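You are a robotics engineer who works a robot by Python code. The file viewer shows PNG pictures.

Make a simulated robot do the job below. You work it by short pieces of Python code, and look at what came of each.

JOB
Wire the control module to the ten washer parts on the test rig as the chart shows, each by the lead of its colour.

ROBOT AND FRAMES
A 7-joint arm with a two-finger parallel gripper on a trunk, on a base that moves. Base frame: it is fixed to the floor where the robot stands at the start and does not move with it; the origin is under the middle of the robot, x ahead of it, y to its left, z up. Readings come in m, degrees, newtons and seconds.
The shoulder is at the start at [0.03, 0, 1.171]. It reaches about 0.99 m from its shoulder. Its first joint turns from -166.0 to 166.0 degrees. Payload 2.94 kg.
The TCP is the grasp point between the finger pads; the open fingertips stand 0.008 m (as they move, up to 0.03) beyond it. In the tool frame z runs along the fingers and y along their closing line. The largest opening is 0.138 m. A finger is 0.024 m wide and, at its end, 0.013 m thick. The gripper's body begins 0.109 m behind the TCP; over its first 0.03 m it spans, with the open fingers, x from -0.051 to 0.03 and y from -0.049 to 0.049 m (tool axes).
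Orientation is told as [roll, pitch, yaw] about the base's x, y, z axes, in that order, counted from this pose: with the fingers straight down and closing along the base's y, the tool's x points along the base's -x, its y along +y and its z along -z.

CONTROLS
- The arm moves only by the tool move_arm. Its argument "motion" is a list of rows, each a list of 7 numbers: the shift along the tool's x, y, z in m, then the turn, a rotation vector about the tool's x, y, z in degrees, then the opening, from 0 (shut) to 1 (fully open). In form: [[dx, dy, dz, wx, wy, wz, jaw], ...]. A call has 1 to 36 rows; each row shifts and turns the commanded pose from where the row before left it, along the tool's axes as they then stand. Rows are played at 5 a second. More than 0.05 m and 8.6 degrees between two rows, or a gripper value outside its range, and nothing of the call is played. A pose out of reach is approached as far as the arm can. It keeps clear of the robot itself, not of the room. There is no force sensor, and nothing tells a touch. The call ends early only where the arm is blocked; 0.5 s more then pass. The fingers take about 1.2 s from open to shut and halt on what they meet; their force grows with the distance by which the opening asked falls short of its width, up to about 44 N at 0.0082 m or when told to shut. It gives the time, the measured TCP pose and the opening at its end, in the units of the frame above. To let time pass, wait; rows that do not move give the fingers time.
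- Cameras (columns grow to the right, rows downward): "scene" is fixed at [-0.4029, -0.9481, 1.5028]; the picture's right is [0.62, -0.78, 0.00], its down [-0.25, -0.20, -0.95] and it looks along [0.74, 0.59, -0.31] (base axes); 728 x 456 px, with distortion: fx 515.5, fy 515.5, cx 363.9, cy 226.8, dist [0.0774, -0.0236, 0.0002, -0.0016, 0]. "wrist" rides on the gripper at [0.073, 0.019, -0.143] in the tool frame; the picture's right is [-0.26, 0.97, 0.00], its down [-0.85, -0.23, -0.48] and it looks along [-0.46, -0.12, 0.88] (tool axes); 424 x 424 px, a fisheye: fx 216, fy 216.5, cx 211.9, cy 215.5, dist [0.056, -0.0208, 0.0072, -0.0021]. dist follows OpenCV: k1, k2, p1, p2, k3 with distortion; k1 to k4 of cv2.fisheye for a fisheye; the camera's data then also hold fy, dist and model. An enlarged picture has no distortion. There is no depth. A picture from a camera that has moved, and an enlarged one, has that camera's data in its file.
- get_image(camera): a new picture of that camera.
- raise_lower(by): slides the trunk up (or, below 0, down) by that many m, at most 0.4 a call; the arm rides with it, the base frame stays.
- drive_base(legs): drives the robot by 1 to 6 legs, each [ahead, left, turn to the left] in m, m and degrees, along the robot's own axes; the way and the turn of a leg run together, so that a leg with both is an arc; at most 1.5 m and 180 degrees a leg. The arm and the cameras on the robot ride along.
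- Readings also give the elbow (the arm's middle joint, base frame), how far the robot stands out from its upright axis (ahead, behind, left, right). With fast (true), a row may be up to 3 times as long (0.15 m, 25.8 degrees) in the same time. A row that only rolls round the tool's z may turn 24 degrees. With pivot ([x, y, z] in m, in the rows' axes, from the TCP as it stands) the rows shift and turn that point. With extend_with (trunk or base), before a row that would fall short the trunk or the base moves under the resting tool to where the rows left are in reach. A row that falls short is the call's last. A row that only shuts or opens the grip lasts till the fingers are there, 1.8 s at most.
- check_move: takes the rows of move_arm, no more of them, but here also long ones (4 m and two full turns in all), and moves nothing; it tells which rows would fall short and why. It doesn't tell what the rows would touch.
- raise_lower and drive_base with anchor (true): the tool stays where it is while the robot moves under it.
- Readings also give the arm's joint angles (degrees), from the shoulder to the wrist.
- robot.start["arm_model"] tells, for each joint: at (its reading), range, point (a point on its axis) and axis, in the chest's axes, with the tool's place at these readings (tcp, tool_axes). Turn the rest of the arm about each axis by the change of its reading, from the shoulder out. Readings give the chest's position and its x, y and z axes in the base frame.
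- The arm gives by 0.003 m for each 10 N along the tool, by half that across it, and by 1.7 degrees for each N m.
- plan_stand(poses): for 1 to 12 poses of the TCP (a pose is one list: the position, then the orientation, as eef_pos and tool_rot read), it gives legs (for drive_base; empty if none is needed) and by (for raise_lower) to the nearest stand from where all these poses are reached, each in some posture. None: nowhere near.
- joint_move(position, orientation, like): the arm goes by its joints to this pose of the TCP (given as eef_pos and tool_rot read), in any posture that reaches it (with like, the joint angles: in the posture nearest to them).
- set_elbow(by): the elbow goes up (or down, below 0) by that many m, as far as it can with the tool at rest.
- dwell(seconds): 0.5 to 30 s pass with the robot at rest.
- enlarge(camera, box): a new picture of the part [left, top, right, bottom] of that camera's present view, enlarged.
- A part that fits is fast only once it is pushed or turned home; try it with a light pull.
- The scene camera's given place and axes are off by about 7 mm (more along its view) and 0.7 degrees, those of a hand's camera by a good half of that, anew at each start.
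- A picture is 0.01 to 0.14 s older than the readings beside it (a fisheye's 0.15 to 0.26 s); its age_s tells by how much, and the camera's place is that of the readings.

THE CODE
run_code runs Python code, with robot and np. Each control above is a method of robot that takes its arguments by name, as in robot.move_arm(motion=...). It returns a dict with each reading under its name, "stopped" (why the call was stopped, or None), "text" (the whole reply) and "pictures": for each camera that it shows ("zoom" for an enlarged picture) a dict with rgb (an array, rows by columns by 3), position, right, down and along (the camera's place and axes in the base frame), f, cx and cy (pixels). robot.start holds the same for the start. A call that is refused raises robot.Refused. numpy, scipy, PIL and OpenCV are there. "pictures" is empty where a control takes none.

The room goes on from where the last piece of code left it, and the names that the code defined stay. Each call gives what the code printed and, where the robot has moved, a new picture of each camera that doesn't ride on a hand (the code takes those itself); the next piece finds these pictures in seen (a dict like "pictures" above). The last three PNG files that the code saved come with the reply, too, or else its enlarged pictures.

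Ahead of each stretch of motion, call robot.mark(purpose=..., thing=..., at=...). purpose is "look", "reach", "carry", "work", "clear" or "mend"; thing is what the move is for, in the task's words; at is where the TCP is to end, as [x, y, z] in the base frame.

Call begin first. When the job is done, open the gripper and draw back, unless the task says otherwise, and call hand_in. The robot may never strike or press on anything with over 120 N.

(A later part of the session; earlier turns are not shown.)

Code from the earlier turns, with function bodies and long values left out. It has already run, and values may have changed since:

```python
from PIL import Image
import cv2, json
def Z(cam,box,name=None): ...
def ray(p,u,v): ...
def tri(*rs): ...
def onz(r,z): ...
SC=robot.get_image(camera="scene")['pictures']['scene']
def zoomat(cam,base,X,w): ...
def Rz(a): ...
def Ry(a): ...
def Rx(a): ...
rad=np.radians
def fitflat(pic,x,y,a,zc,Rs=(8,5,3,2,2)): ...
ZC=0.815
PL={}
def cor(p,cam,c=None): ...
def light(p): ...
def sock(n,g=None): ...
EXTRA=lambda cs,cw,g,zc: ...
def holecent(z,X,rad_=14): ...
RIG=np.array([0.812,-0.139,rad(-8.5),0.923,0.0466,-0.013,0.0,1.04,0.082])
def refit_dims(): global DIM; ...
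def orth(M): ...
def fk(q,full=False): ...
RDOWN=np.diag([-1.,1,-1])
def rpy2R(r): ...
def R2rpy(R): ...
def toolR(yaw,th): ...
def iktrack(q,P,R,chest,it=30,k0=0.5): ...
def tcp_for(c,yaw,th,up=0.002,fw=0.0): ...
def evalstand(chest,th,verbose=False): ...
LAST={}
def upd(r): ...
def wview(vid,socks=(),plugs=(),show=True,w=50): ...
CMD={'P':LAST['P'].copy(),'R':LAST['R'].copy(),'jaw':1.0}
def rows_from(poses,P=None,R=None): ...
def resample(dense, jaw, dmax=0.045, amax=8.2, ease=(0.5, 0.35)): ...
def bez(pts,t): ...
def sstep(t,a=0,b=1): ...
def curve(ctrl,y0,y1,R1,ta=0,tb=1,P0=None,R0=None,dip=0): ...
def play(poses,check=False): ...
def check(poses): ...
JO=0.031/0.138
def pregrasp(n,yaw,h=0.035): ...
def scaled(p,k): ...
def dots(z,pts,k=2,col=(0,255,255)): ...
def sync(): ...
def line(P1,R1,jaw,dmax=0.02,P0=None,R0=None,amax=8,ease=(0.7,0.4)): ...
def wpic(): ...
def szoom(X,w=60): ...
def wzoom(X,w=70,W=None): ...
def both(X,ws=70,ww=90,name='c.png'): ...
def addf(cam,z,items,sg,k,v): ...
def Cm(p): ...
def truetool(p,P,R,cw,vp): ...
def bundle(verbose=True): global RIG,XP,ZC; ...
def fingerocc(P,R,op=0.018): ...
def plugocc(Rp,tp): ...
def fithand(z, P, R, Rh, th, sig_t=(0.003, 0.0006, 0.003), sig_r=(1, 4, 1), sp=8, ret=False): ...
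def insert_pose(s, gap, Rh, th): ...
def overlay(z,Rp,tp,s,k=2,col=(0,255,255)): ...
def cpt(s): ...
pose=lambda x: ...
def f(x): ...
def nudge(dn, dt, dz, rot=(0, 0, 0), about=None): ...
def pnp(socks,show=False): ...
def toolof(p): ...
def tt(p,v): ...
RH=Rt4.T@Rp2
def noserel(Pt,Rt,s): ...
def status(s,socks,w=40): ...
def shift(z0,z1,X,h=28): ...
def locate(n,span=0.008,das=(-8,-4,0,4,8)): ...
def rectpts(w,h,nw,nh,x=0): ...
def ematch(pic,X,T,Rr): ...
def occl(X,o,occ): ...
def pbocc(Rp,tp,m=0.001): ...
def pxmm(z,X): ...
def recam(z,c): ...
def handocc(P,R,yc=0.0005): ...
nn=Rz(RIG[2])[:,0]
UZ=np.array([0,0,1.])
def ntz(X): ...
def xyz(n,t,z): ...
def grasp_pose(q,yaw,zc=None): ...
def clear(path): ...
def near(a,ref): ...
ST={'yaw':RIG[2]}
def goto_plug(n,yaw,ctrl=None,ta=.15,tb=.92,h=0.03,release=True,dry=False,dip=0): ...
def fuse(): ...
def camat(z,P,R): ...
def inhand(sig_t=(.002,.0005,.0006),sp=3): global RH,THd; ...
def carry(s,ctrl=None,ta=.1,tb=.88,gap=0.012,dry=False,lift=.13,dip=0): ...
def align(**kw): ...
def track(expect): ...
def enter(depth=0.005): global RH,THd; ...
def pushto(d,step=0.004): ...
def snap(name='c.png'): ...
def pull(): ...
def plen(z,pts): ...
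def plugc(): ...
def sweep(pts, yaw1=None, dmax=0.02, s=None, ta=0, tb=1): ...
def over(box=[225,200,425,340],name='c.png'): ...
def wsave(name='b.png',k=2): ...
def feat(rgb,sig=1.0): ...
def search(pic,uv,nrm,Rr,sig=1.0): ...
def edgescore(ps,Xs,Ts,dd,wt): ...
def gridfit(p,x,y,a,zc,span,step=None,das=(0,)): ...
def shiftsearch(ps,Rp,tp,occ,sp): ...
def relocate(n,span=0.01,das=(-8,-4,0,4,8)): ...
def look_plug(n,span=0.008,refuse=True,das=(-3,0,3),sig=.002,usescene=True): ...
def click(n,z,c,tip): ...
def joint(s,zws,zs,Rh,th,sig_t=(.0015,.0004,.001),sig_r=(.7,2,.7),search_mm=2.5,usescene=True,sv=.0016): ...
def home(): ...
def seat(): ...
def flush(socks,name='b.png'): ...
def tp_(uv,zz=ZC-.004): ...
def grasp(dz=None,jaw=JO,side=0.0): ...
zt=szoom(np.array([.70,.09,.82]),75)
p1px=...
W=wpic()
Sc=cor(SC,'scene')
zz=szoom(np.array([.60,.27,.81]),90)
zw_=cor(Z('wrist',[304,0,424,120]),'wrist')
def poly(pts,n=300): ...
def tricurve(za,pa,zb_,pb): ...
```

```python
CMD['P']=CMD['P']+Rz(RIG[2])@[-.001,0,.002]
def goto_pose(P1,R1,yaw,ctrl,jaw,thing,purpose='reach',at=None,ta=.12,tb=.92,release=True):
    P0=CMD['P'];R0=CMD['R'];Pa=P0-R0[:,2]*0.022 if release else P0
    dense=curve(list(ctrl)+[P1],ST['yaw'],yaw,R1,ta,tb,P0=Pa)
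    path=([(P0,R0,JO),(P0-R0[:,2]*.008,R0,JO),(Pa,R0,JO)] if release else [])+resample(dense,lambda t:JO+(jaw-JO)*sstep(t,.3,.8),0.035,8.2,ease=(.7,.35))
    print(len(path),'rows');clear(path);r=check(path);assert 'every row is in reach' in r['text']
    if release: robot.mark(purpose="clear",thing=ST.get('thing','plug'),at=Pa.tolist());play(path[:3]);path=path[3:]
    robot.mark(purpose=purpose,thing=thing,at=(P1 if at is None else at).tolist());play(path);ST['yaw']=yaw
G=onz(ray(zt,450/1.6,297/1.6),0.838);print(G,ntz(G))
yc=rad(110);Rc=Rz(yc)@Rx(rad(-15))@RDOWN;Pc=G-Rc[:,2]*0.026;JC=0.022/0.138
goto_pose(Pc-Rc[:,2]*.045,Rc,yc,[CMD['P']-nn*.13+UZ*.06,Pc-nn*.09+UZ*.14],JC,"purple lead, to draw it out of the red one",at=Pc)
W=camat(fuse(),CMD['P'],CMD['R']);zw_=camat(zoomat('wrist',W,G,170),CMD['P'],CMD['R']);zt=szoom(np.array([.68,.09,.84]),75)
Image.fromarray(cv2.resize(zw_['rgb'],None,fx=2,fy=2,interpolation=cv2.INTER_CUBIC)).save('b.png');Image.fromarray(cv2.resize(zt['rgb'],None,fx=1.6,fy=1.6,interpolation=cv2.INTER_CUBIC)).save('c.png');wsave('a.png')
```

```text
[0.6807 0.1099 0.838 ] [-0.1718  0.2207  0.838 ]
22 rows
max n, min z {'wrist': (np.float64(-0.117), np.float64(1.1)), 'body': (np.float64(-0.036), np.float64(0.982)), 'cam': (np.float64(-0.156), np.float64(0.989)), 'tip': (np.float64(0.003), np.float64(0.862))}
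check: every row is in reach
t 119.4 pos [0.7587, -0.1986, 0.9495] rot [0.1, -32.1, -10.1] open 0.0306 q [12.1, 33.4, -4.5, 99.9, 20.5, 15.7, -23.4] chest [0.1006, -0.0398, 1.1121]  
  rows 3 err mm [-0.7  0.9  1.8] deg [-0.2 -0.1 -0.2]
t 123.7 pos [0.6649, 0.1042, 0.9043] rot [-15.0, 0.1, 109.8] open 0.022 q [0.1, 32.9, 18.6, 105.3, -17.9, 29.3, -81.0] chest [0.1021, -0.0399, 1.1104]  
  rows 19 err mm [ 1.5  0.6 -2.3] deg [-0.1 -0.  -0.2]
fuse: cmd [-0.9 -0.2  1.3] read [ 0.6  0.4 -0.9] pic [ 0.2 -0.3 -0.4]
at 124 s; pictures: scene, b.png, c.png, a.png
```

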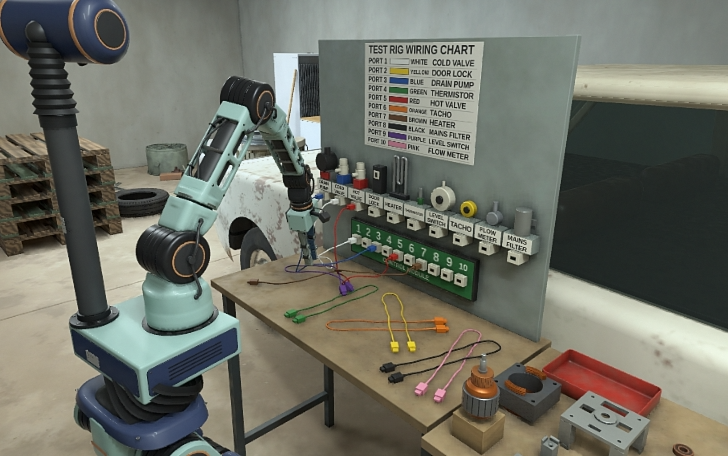

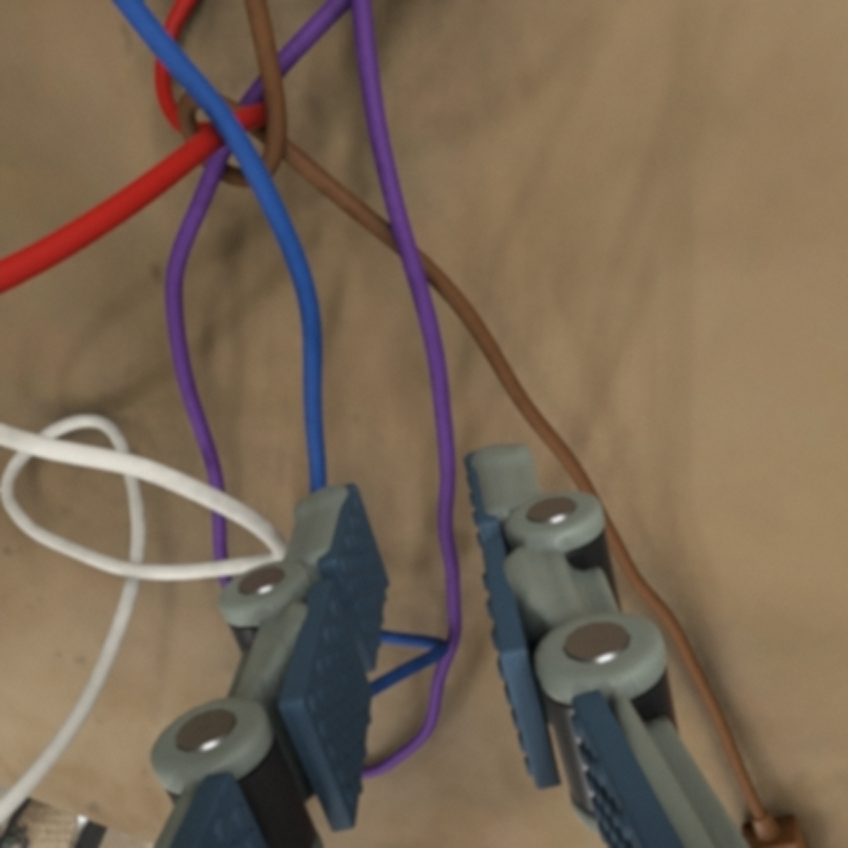

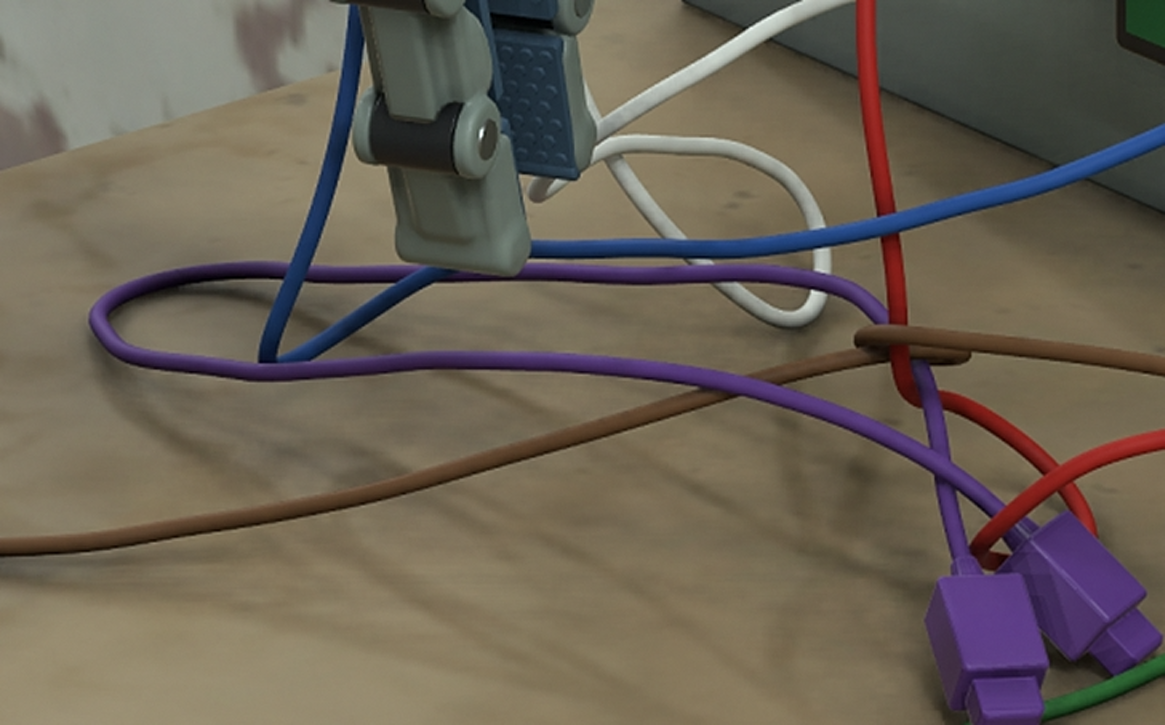

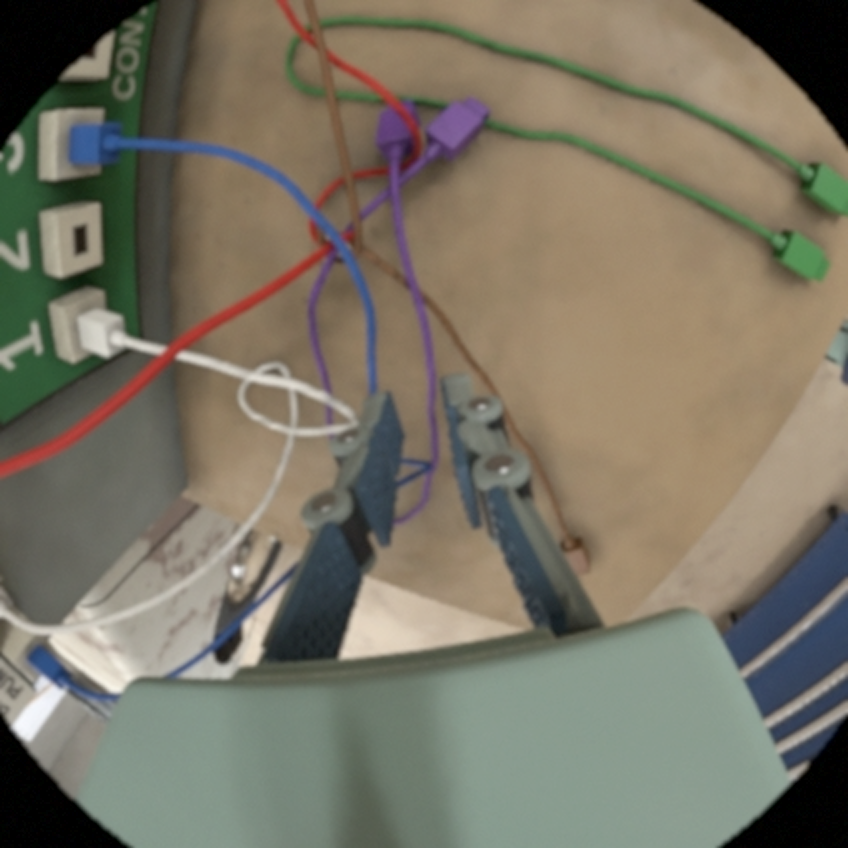

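```python
print('p1');C1=tricurve(zt,np.array([(800,402),(720,380),(640,366),(560,359),(480,358),(400,364),(300,372)])/1.6,zw_,np.array([(362,5),(375,120),(400,220),(430,330),(445,430),(447,520),(454,600),(448,660),(432,730)])/2)
print('blue');tricurve(zt,np.array([(800,238),(700,247),(600,246),(540,248)])/1.6,zw_,np.array([(125,0),(190,80),(255,170),(295,250),(312,320),(313,420),(319,490)])/2)
print('brown');tricurve(zt,np.array([(700,402),(600,428),(500,456),(400,485)])/1.6,zw_,np.array([(290,152),(385,232),(440,282),(490,345),(540,425),(585,485),(630,565)])/2);
```

```text
p1
[500. 251.] [0.6931 0.0458 0.8422] [-0.149  0.159  0.842] 0.1
[450. 238.] [0.6866 0.0615 0.8448] [-0.158  0.174  0.845] 0.0
[400. 229.] [0.6805 0.0778 0.8454] [-0.167  0.189  0.845] 0.0
[350. 224.] [0.6769 0.0966 0.8429] [-0.173  0.207  0.843] 0.1
[300. 224.] [0.6754 0.118  0.8376] [-0.178  0.228  0.838] 0.1
[250. 228.] [0.6744 0.1404 0.8304] [-0.183  0.25   0.83 ] 0.1
[188. 232.] [0.6734 0.1692 0.8209] [-0.189  0.278  0.821] 0.1
blue
[500. 149.] [0.7026 0.0537 0.8728] [-0.141  0.169  0.873] 0.1
[438. 154.] [0.7006 0.0793 0.8646] [-0.147  0.194  0.865] 0.0
[375. 154.] [0.7024 0.1091 0.8562] [-0.15   0.223  0.856] 0.0
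[338. 155.] [0.7014 0.1206 0.8522] [-0.153  0.235  0.852] 3.6
brown
[438. 251.] [0.6847 0.0653 0.8396] [-0.161  0.177  0.84 ] 0.1
[375. 268.] [0.671  0.0802 0.8343] [-0.177  0.19   0.834] 0.0
[312. 285.] [0.6597 0.0976 0.827 ] [-0.191  0.205  0.827] 0.0
[250. 303.] [0.6479 0.1145 0.8198] [-0.205  0.22   0.82 ] 0.0
at 124 s; pictures: none, as the robot has not moved
```

```python
G=np.array([0.6757,0.110,0.8395]);yc=rad(96);Rc=Rz(yc)@Rx(rad(-15))@RDOWN;Pc=G-Rc[:,2]*0.024
play(line(Pc,Rc,JC,0.016)+[(Pc,Rc,0.0)]);ST['yaw']=yc
a,b=both(G,60,110,'b.png')
assert 0.001<LAST['opening']<0.006
THd=np.array([0,0,.024])
robot.mark(purpose="work",thing="purple lead, drawn out of the red one",at=[.555,.085,.97])
sweep([G+[-.02,-.005,.04],[.60,.08,.90],[.565,.085,.94]],yaw1=rad(125),dmax=0.015)
over([245,205,405,325]);wsave('a.png')
```

```text
t 125.6 pos [0.6697, 0.1097, 0.8629] rot [-15.0, 0.3, 96.0] open 0.0025 q [-10.6, 37.4, 8.3, 104.2, -19.3, 25.1, -62.9] chest [0.1021, -0.0398, 1.1104]  
  rows 5 err mm [0.2 0.3 0.2] deg [-0.3 -0.  -0. ]
12 rows
max n, min z {'wrist': (np.float64(-0.193), np.float64(1.072)), 'body': (np.float64(-0.16), np.float64(0.944)), 'cam': (np.float64(-0.191), np.float64(0.985)), 'tip': (np.float64(-0.156), np.float64(0.825))}
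check: every row is in reach
t 128.7 pos [0.5594, 0.0818, 0.9648] rot [-15.1, 0.1, 125.0] open 0.0025 q [19.0, 14.9, 35.0, 123.5, -6.5, 30.1, -105.8] chest [0.1021, -0.0398, 1.1104]  
  rows 12 err mm [-0.5  0.4  1.6] deg [-0.  -0.1  0. ]
at 129 s; pictures: scene, b.png, c.png, a.png
```

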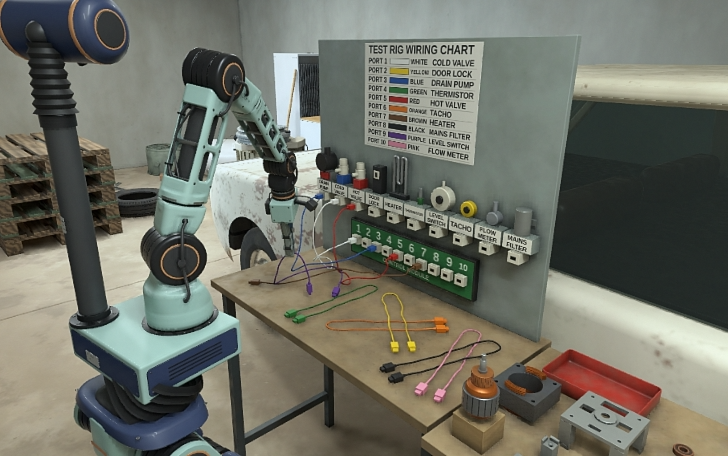

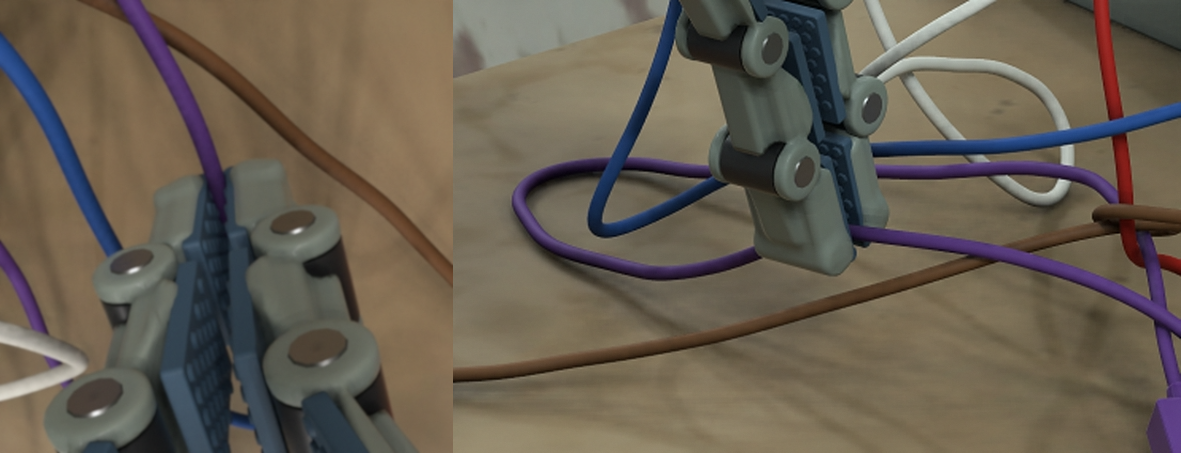

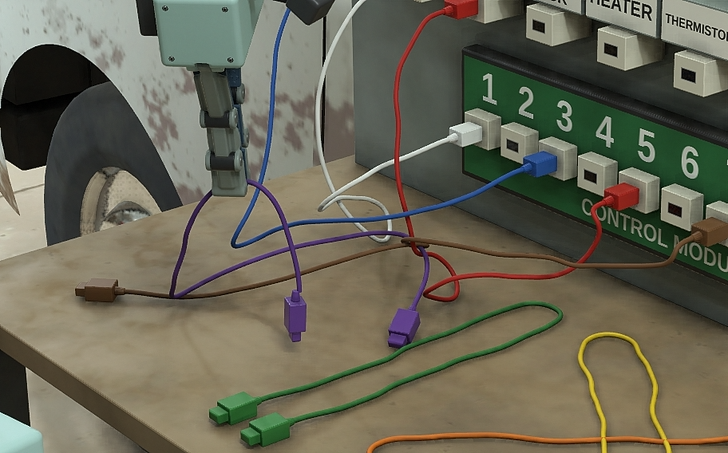

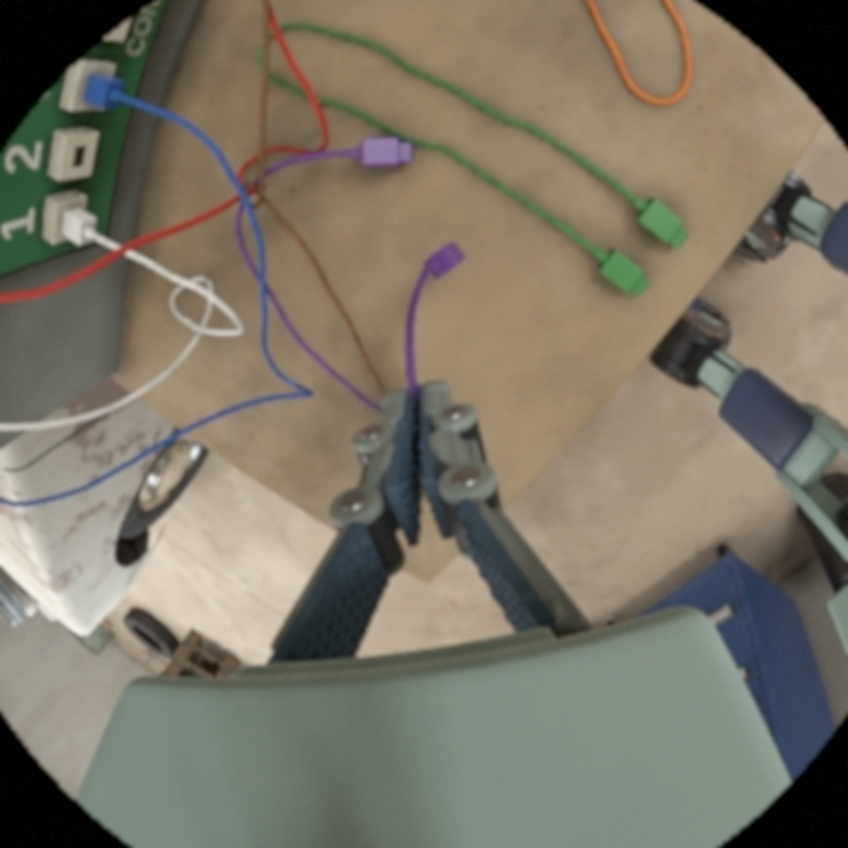

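```python
def moveG(pts,R1,yaw1,dmax=0.022,ta=0,tb=1,jaw=0.0):
    dense=[(c-R@THd,R) for c,R in curve(pts,ST['yaw'],yaw1,R1,ta,tb,P0=plugc())]
    path=resample(dense,jaw,dmax,8.2,ease=(.5,.4));print(len(path),'rows');clear(path);r=check(path);assert 'every row is in reach' in r['text'];play(path);ST['yaw']=yaw1
robot.mark(purpose="carry",thing="purple lead's end, laid clear of the brown lead",at=xyz(-.19,.40,.84).tolist())
R1=Rz(RIG[2])@Rx(rad(-12))@RDOWN
moveG([xyz(-.30,.26,.955),xyz(-.28,.37,.955),xyz(-.26,.395,.935)],R1,RIG[2],tb=.9)
over([215,195,385,325]);wsave('a.png')
W=wpic();Image.fromarray(cv2.resize(zoomat('wrist',W,plugc()-nn*.06-UZ*.1,70)['rgb'],None,fx=2,fy=2)).save('b.png')
```

```text
19 rows
max n, min z {'wrist': (np.float64(-0.2), np.float64(1.165)), 'body': (np.float64(-0.185), np.float64(1.035)), 'cam': (np.float64(-0.252), np.float64(1.078)), 'tip': (np.float64(-0.235), np.float64(0.914))}
check: every row is in reach
t 133.4 pos [0.6219, 0.3012, 0.9575] rot [-12.0, 0.1, -9.1] open 0.0025 q [-37.2, 50.2, 2.6, 60.2, -10.2, 78.7, 50.9] chest [0.102, -0.04, 1.1104]  
  rows 19 err mm [-0.7  0.1 -1. ] deg [0.  0.1 0.2]
at 134 s; pictures: scene, c.png, a.png, b.png
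```

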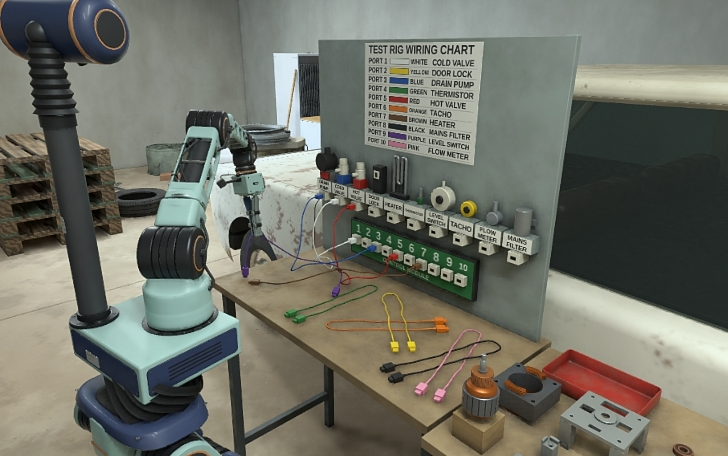

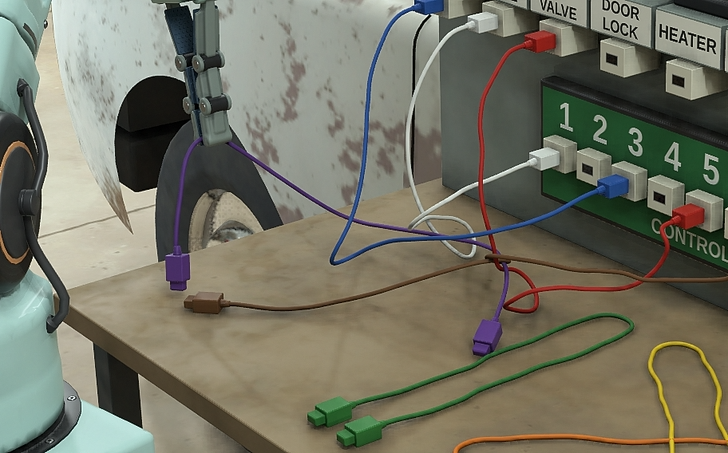

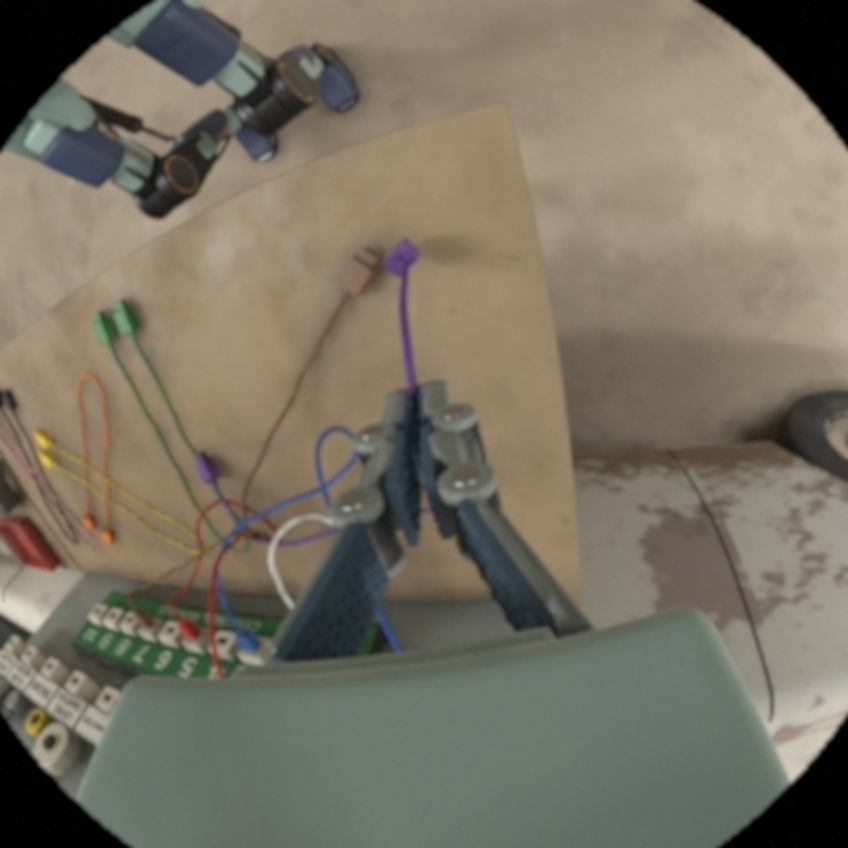

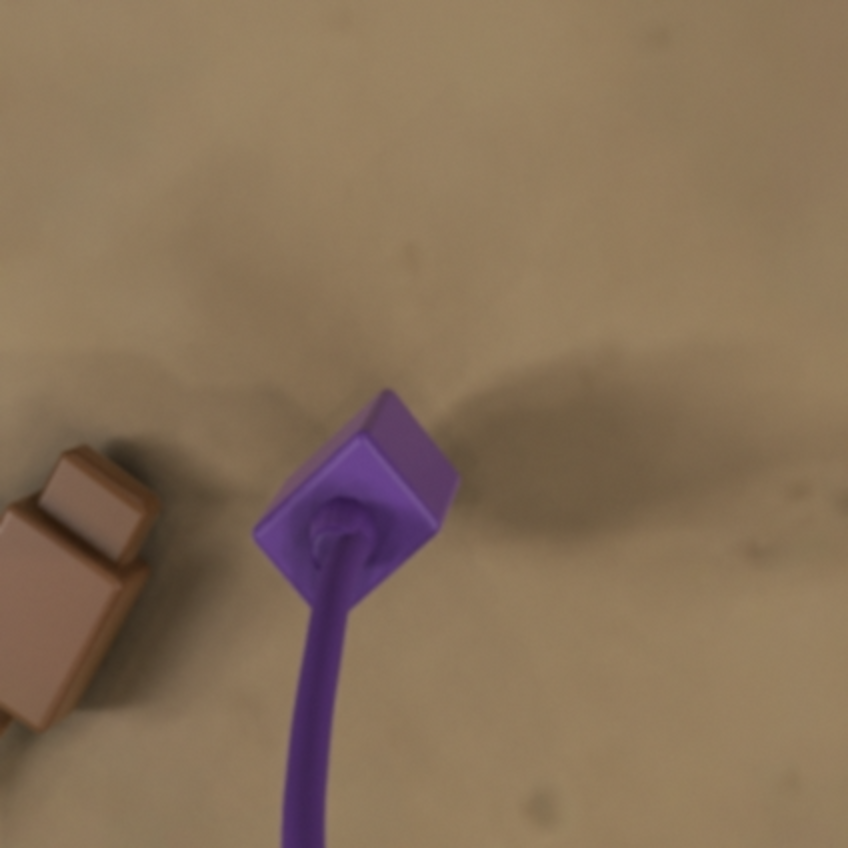

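```python
R1=Rz(rad(-22))@Rx(rad(-22))@RDOWN
moveG([xyz(-.285,.42,.935),xyz(-.275,.415,.905),xyz(-.20,.395,.885),xyz(-.19,.385,.819)],R1,rad(-22),dmax=0.014,tb=.4)
over([215,215,385,325]);wsave('a.png')
```

```text
14 rows
max n, min z {'wrist': (np.float64(-0.106), np.float64(1.033)), 'body': (np.float64(-0.101), np.float64(0.911)), 'cam': (np.float64(-0.223), np.float64(0.949)), 'tip': (np.float64(-0.165), np.float64(0.798))}
check: would fall short: row 7, 8, 9, 10, 12 (row 7: the arm is stretched; short by 0.007 m and 0.0 degrees; no clear posture reaches the last pose from here; it does with the base 0.1 m ahead and 0.0 to the left; it does with the tool turned by [6.0, -13.0, 4.0] degrees about the base axes; with extend_with the robot looks for a place from which the rows are in reach)
Traceback (most recent call last):
  File "code74", line 3, in <module>
    moveG([xyz(-.285,.42,.935),xyz(-.275,.415,.905),xyz(-.20,.395,.885),xyz(-.19,.385,.819)],R1,rad(-22),dmax=0.014,tb=.4)
    ~~~~~^^^^^^^^^^^^^^^^^^^^^^^^^^^^^^^^^^^^^^^^^^^^^^^^^^^^^^^^^^^^^^^^^^^^^^^^^^^^^^^^^^^^^^^^^^^^^^^^^^^^^^^^^^^^^^^^^
  File "code73", line 4, in moveG
    path=resample(dense,jaw,dmax,8.2,ease=(.5,.4));print(len(path),'rows');clear(path);r=check(path);assert 'every row is in reach' in r['text'];play(path);ST['yaw']=yaw1
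                                                                                                            ^^^^^^^^^^^^^^^^^^^^^^^^^^^^^^^^^^^^
AssertionError
at 135 s; pictures: scene
```

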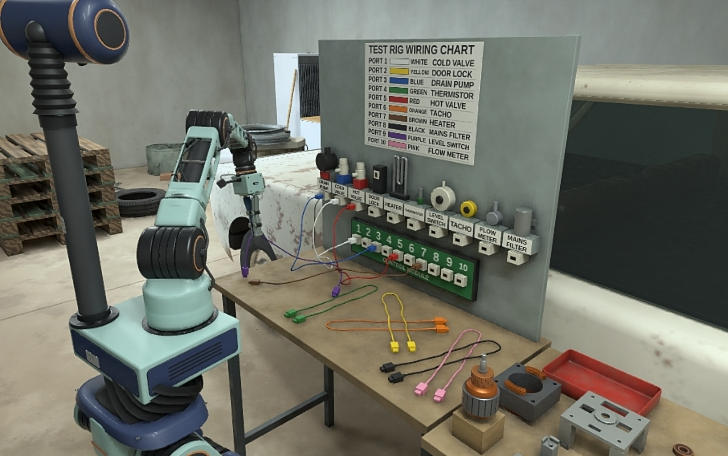

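```python
R1=Rz(rad(-22))@Rx(rad(-15))@Ry(rad(-10))@RDOWN
moveG([xyz(-.285,.42,.935),xyz(-.275,.415,.905),xyz(-.20,.395,.885),xyz(-.19,.385,.819)],R1,rad(-22),dmax=0.014,tb=.5)
over([215,215,385,325]);wsave('a.png')
```

```text
14 rows
max n, min z {'wrist': (np.float64(-0.164), np.float64(1.041)), 'body': (np.float64(-0.134), np.float64(0.916)), 'cam': (np.float64(-0.258), np.float64(0.942)), 'tip': (np.float64(-0.165), np.float64(0.798))}
check: every row is in reach
t 137.8 pos [0.6874, 0.2826, 0.8408] rot [-15.2, -9.8, -19.3] open 0.0025 q [-38.5, 66.4, -3.7, 49.8, -13.7, 71.9, 62.5] chest [0.1021, -0.0399, 1.1104]  
  rows 14 err mm [-0.3  0.3 -1. ] deg [-0.  -0.1  0.1]
at 138 s; pictures: scene, c.png, a.png
```

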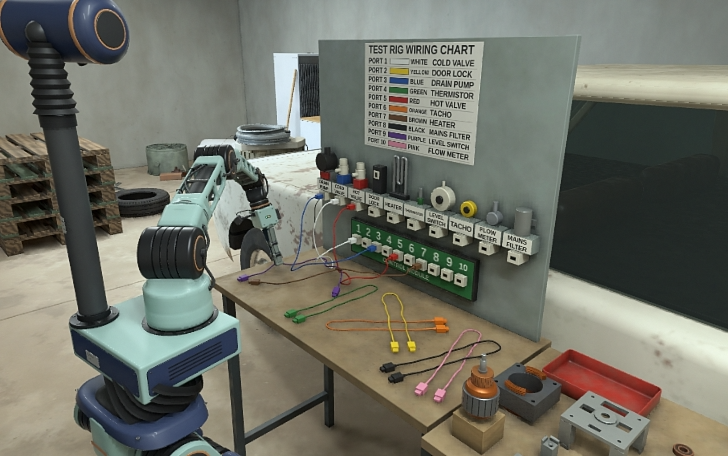

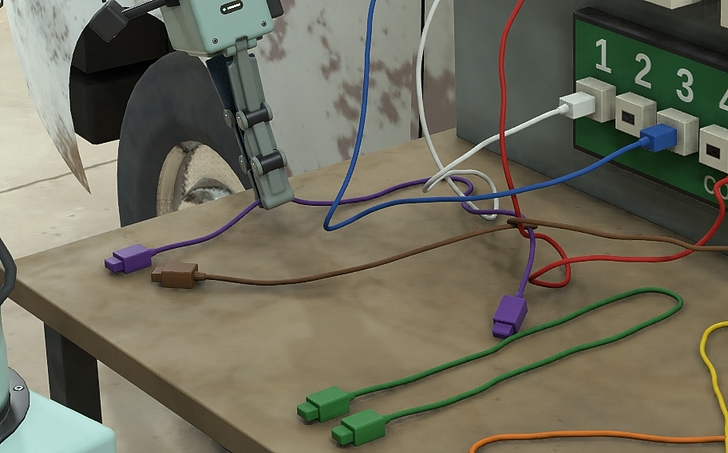

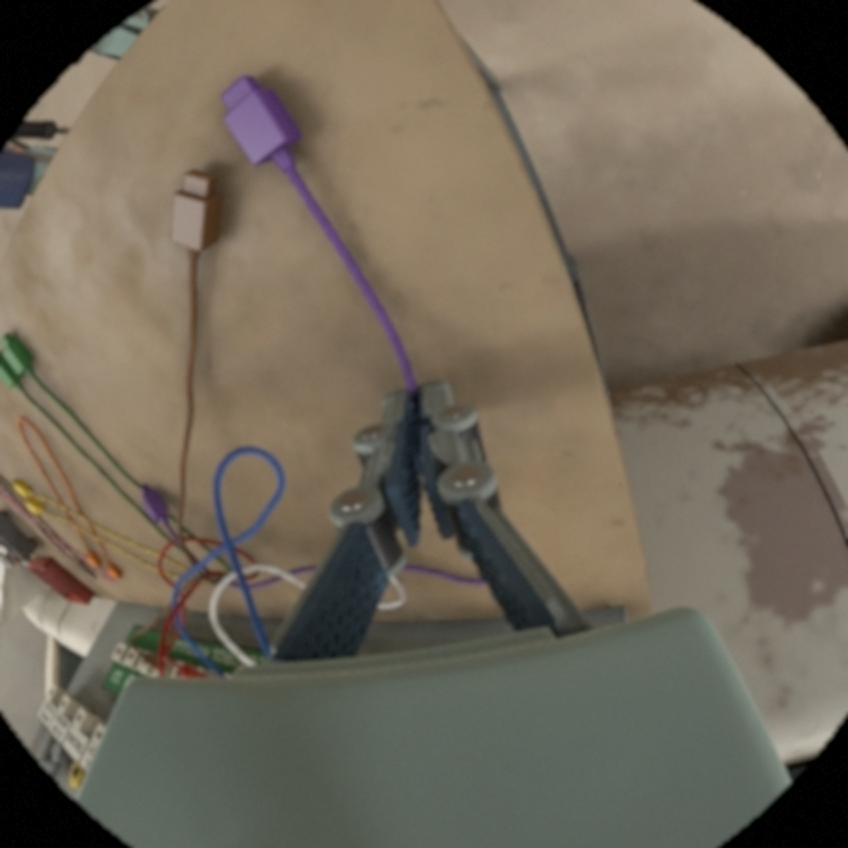

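```python
zz=szoom(np.array([.57,.27,.81]),60);Image.fromarray(zz['rgb']).save('a.png')
ov=cor(Z('scene',[215,215,385,325]),'scene')
def relocate(n,span=0.01,das=(-8,-4,0,4,8),thr=0.42):
    q,sc,im=locate(n,span,das);Image.fromarray(im).save('b.png');assert sc>thr;PL[n]=q
click('purple1',ov,(131,258),(109,266));click('brown2',ov,(180,275),(153,276))
ST['thing']="purple lead"
Pg,Rg=grasp_pose(PL['brown2'],PL['brown2'][2])
goto_plug('brown2',PL['brown2'][2],ctrl=[CMD['P']+[-.06,.01,.13],Pg+[-.06,.03,.13]],ta=.12,tb=.9);look_plug('brown2',das=(-8,-4,0,4,8))
over([215,185,415,335],'a.png')
```

```text
purple1 moved mm [-0.4 -1.6] deg -5.3 score 0.72
[0.5552 0.2954] 171.00025283439075
brown2 moved mm [-0.7 -0.3] deg -10.9 score 0.55
[0.5586 0.243 ] 123.63656181738271
25 rows
max n, min z {'wrist': (np.float64(-0.139), np.float64(1.033)), 'body': (np.float64(-0.134), np.float64(0.916)), 'cam': (np.float64(-0.18), np.float64(0.923)), 'tip': (np.float64(-0.165), np.float64(0.798))}
check: every row is in reach
t 139.1 pos [0.6869, 0.2899, 0.8633] rot [-15.1, -9.8, -19.3] open 0.0314 q [-38.9, 65.3, -3.6, 48.3, -13.5, 74.5, 62.3] chest [0.1021, -0.0399, 1.1104]  
  rows 3 err mm [0.6 1.  0.5] deg [ 0.1 -0.2  0.1]
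t 143.9 pos [0.5726, 0.2224, 0.8632] rot [0.0, -32.1, 123.7] open 0.0314 q [22.8, 65.4, 59.9, 92.3, -26.1, 54.7, -87.8] chest [0.102, -0.0398, 1.1101]  
  rows 22 err mm [ 0.2 -0.6  0.6] deg [0.1 0.1 0.1]
fuse: cmd [-0.1  0.3  0.3] read [ 0.  -0.3  0.9] pic [ 0.1 -0.  -1.2]
brown2 wrist - scene mm [ 0.6 -1.7] deg -1.5 score 0.43
  free-height fit: offset mm [ 0.9 -1.8 -0.5] yaw 121.9
at 144 s; pictures: scene, b.png, c.png, a.png
```

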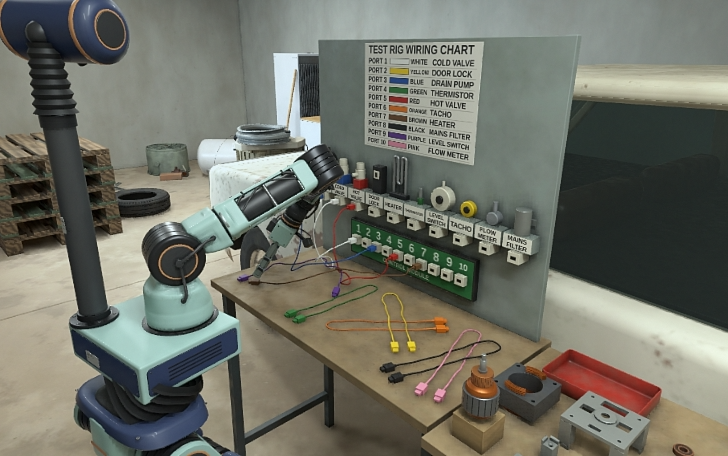

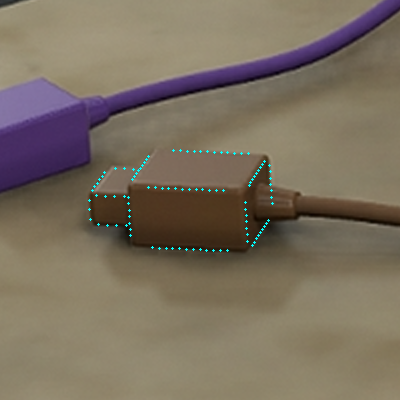

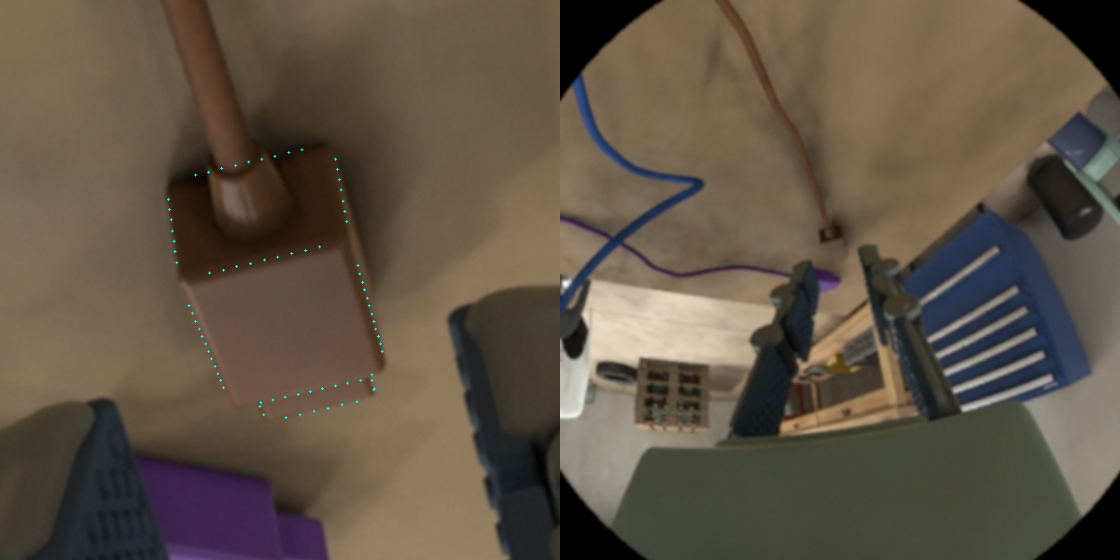

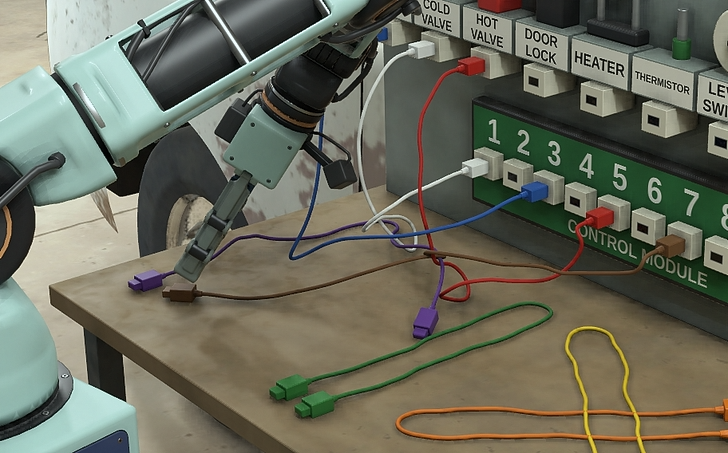

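```python
grasp()
Pi,Ri=insert_pose('U5',0.012,RH,THd)
J=carry('U5',ctrl=[CMD['P']+[-.015,0,.11],xyz(-.31,.16,1.0),xyz(-.19,.045,1.06),Pi-nn*.05],ta=.08,tb=.88)
over([225,185,425,335],'a.png')
```

```text
grasp dz -0.3
t 145.8 pos [0.5695, 0.2318, 0.8328] rot [0.0, -32.1, 121.7] open 0.0182 q [21.4, 67.3, 57.5, 93.5, -27.2, 50.0, -86.1] chest [0.1021, -0.0399, 1.1101]  
  rows 4 err mm [0.7 1.  0.5] deg [ 0.1  0.1 -0.2]
in hand [ 15.8   0.2 -27.4] [-0.1  1.2  0.3]
21 rows 122 -> -9
max n, min z {'wrist': (np.float64(-0.148), np.float64(1.016)), 'body': (np.float64(-0.065), np.float64(0.908)), 'cam': (np.float64(-0.184), np.float64(0.905)), 'tip': (np.float64(-0.023), np.float64(0.803))}
check: every row is in reach
t 150.5 pos [0.7639, -0.0845, 1.0543] rot [0.0, -33.0, -9.6] open 0.0182 q [16.2, 23.0, 17.6, 98.5, -23.6, 28.2, 25.4] chest [0.1021, -0.0399, 1.1101]  
  rows 21 err mm [0.8 0.4 3.1] deg [-0.1  0.2 -0.1]
  scene shift mm [-1.5  0. ]
U5 nose mm [-14.23  -0.12   2.94] ang [ 0.1 -0.5  0.2] | v [-1.3  0.4 -1.2] [0.07 0.2  0.08] | hand [-1.1  0.2  0.3] [ 0.2 -0.7  0.2] n [('s', 16), ('s', 60), ('s', 40), ('p', 37), ('q', 20)]
  true-cmd [-1.1 -0.4  2.5] in hand [ 14.8   0.4 -27.1]
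at 151 s; pictures: scene, b.png, c.png, a.png
```

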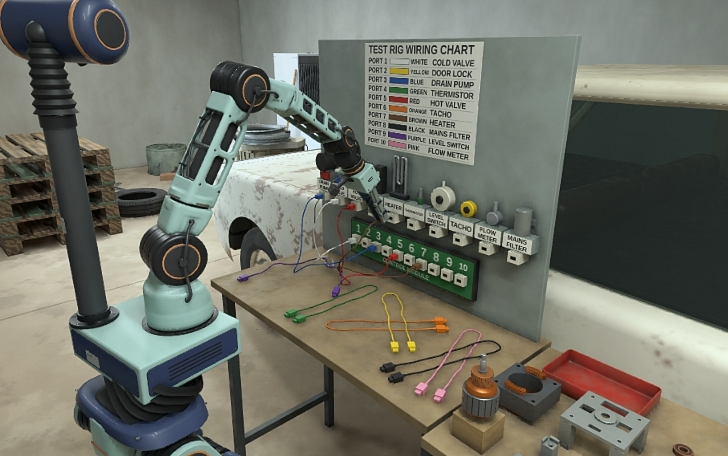

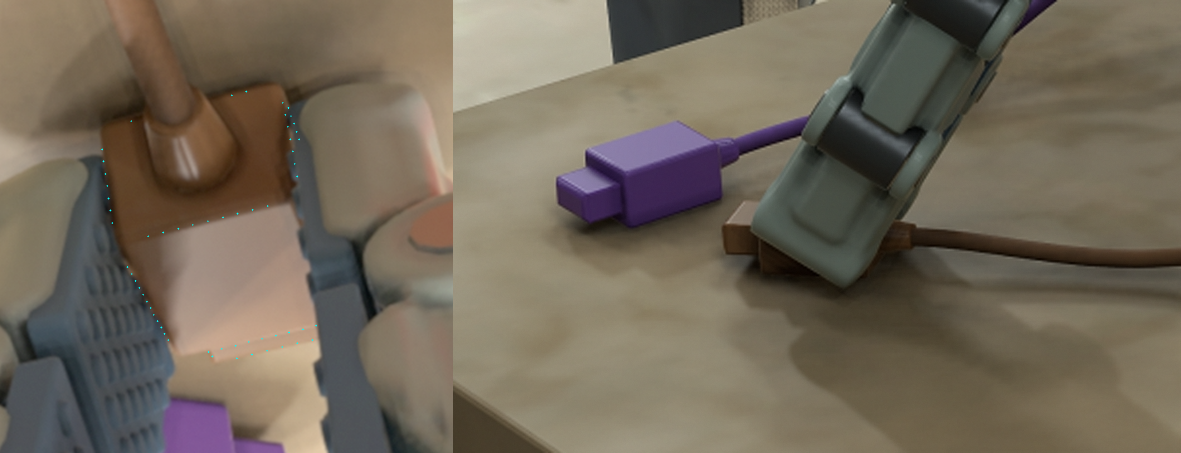

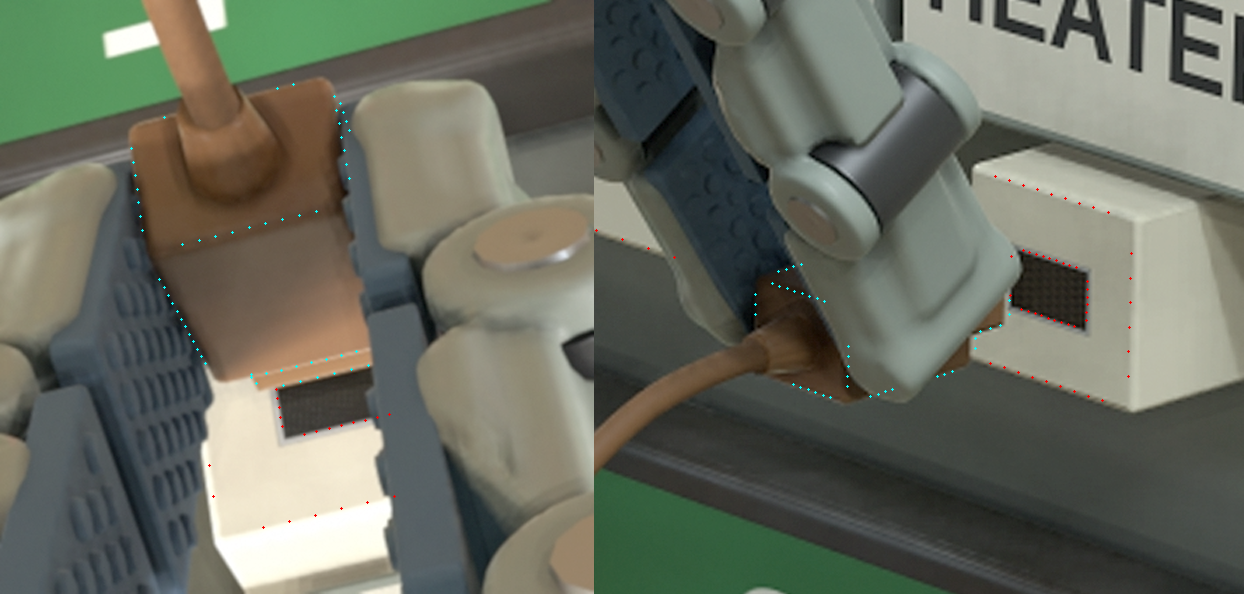

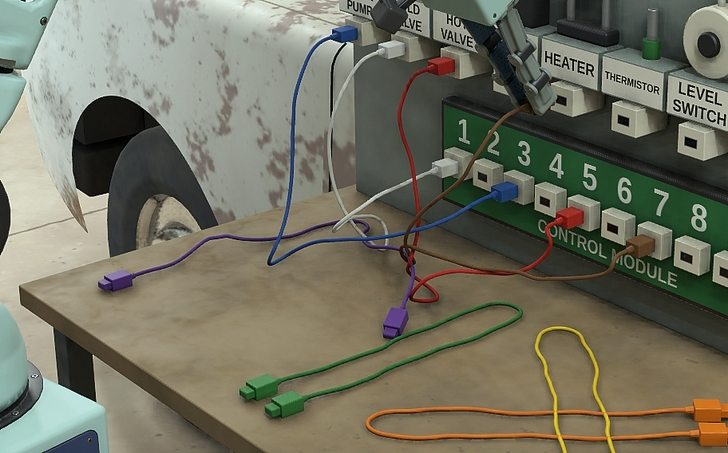

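```python
seat()
zt=szoom(np.array([.70,.04,.85]),70);Image.fromarray(cv2.resize(zt['rgb'],None,fx=1.6,fy=1.6,interpolation=cv2.INTER_CUBIC)).save('c.png')
Image.fromarray(cv2.resize(Z('wrist',[190,0,330,140])['rgb'],None,fx=2,fy=2)).save('a.png')
```

```text
t 151.7 pos [0.7798, -0.0871, 1.0509] rot [-0.1, -32.7, -9.4] open 0.0182 q [15.7, 25.9, 17.4, 94.5, -23.7, 29.8, 24.8] chest [0.1009, -0.0406, 1.1102]  
  rows 5 err mm [-2.4  0.7  2.5] deg [-0.1  0.3  0.2]
  depth 1.4 mm, height 0.0 mm (match 0.99), commanded 5.0
t 152.5 pos [0.7867, -0.0886, 1.0511] rot [-0.2, -32.3, -9.5] open 0.0182 q [15.6, 27.3, 17.5, 92.2, -23.5, 31.2, 24.2] chest [0.1004, -0.0405, 1.1102]  
  rows 3 err mm [-5.4  0.8  2.7] deg [-0.1  0.7  0.1]
  depth 9.0 mm, height 0.4 mm (match 0.99), commanded 15.0
t 153.3 pos [0.7863, -0.0885, 1.0506] rot [0.1, -33.3, -9.7] open 0.0182 q [15.3, 26.4, 16.9, 93.9, -24.0, 29.3, 25.1] chest [0.1024, -0.0393, 1.1113]  
  rows 2 err mm [ 3.1 -0.6  2.2] deg [-0.  -0.4  0. ]
  depth 9.0 mm, height -0.3 mm (match 0.99), commanded 6.0
  holds
at 153 s; pictures: scene, b.png, c.png, a.png
```

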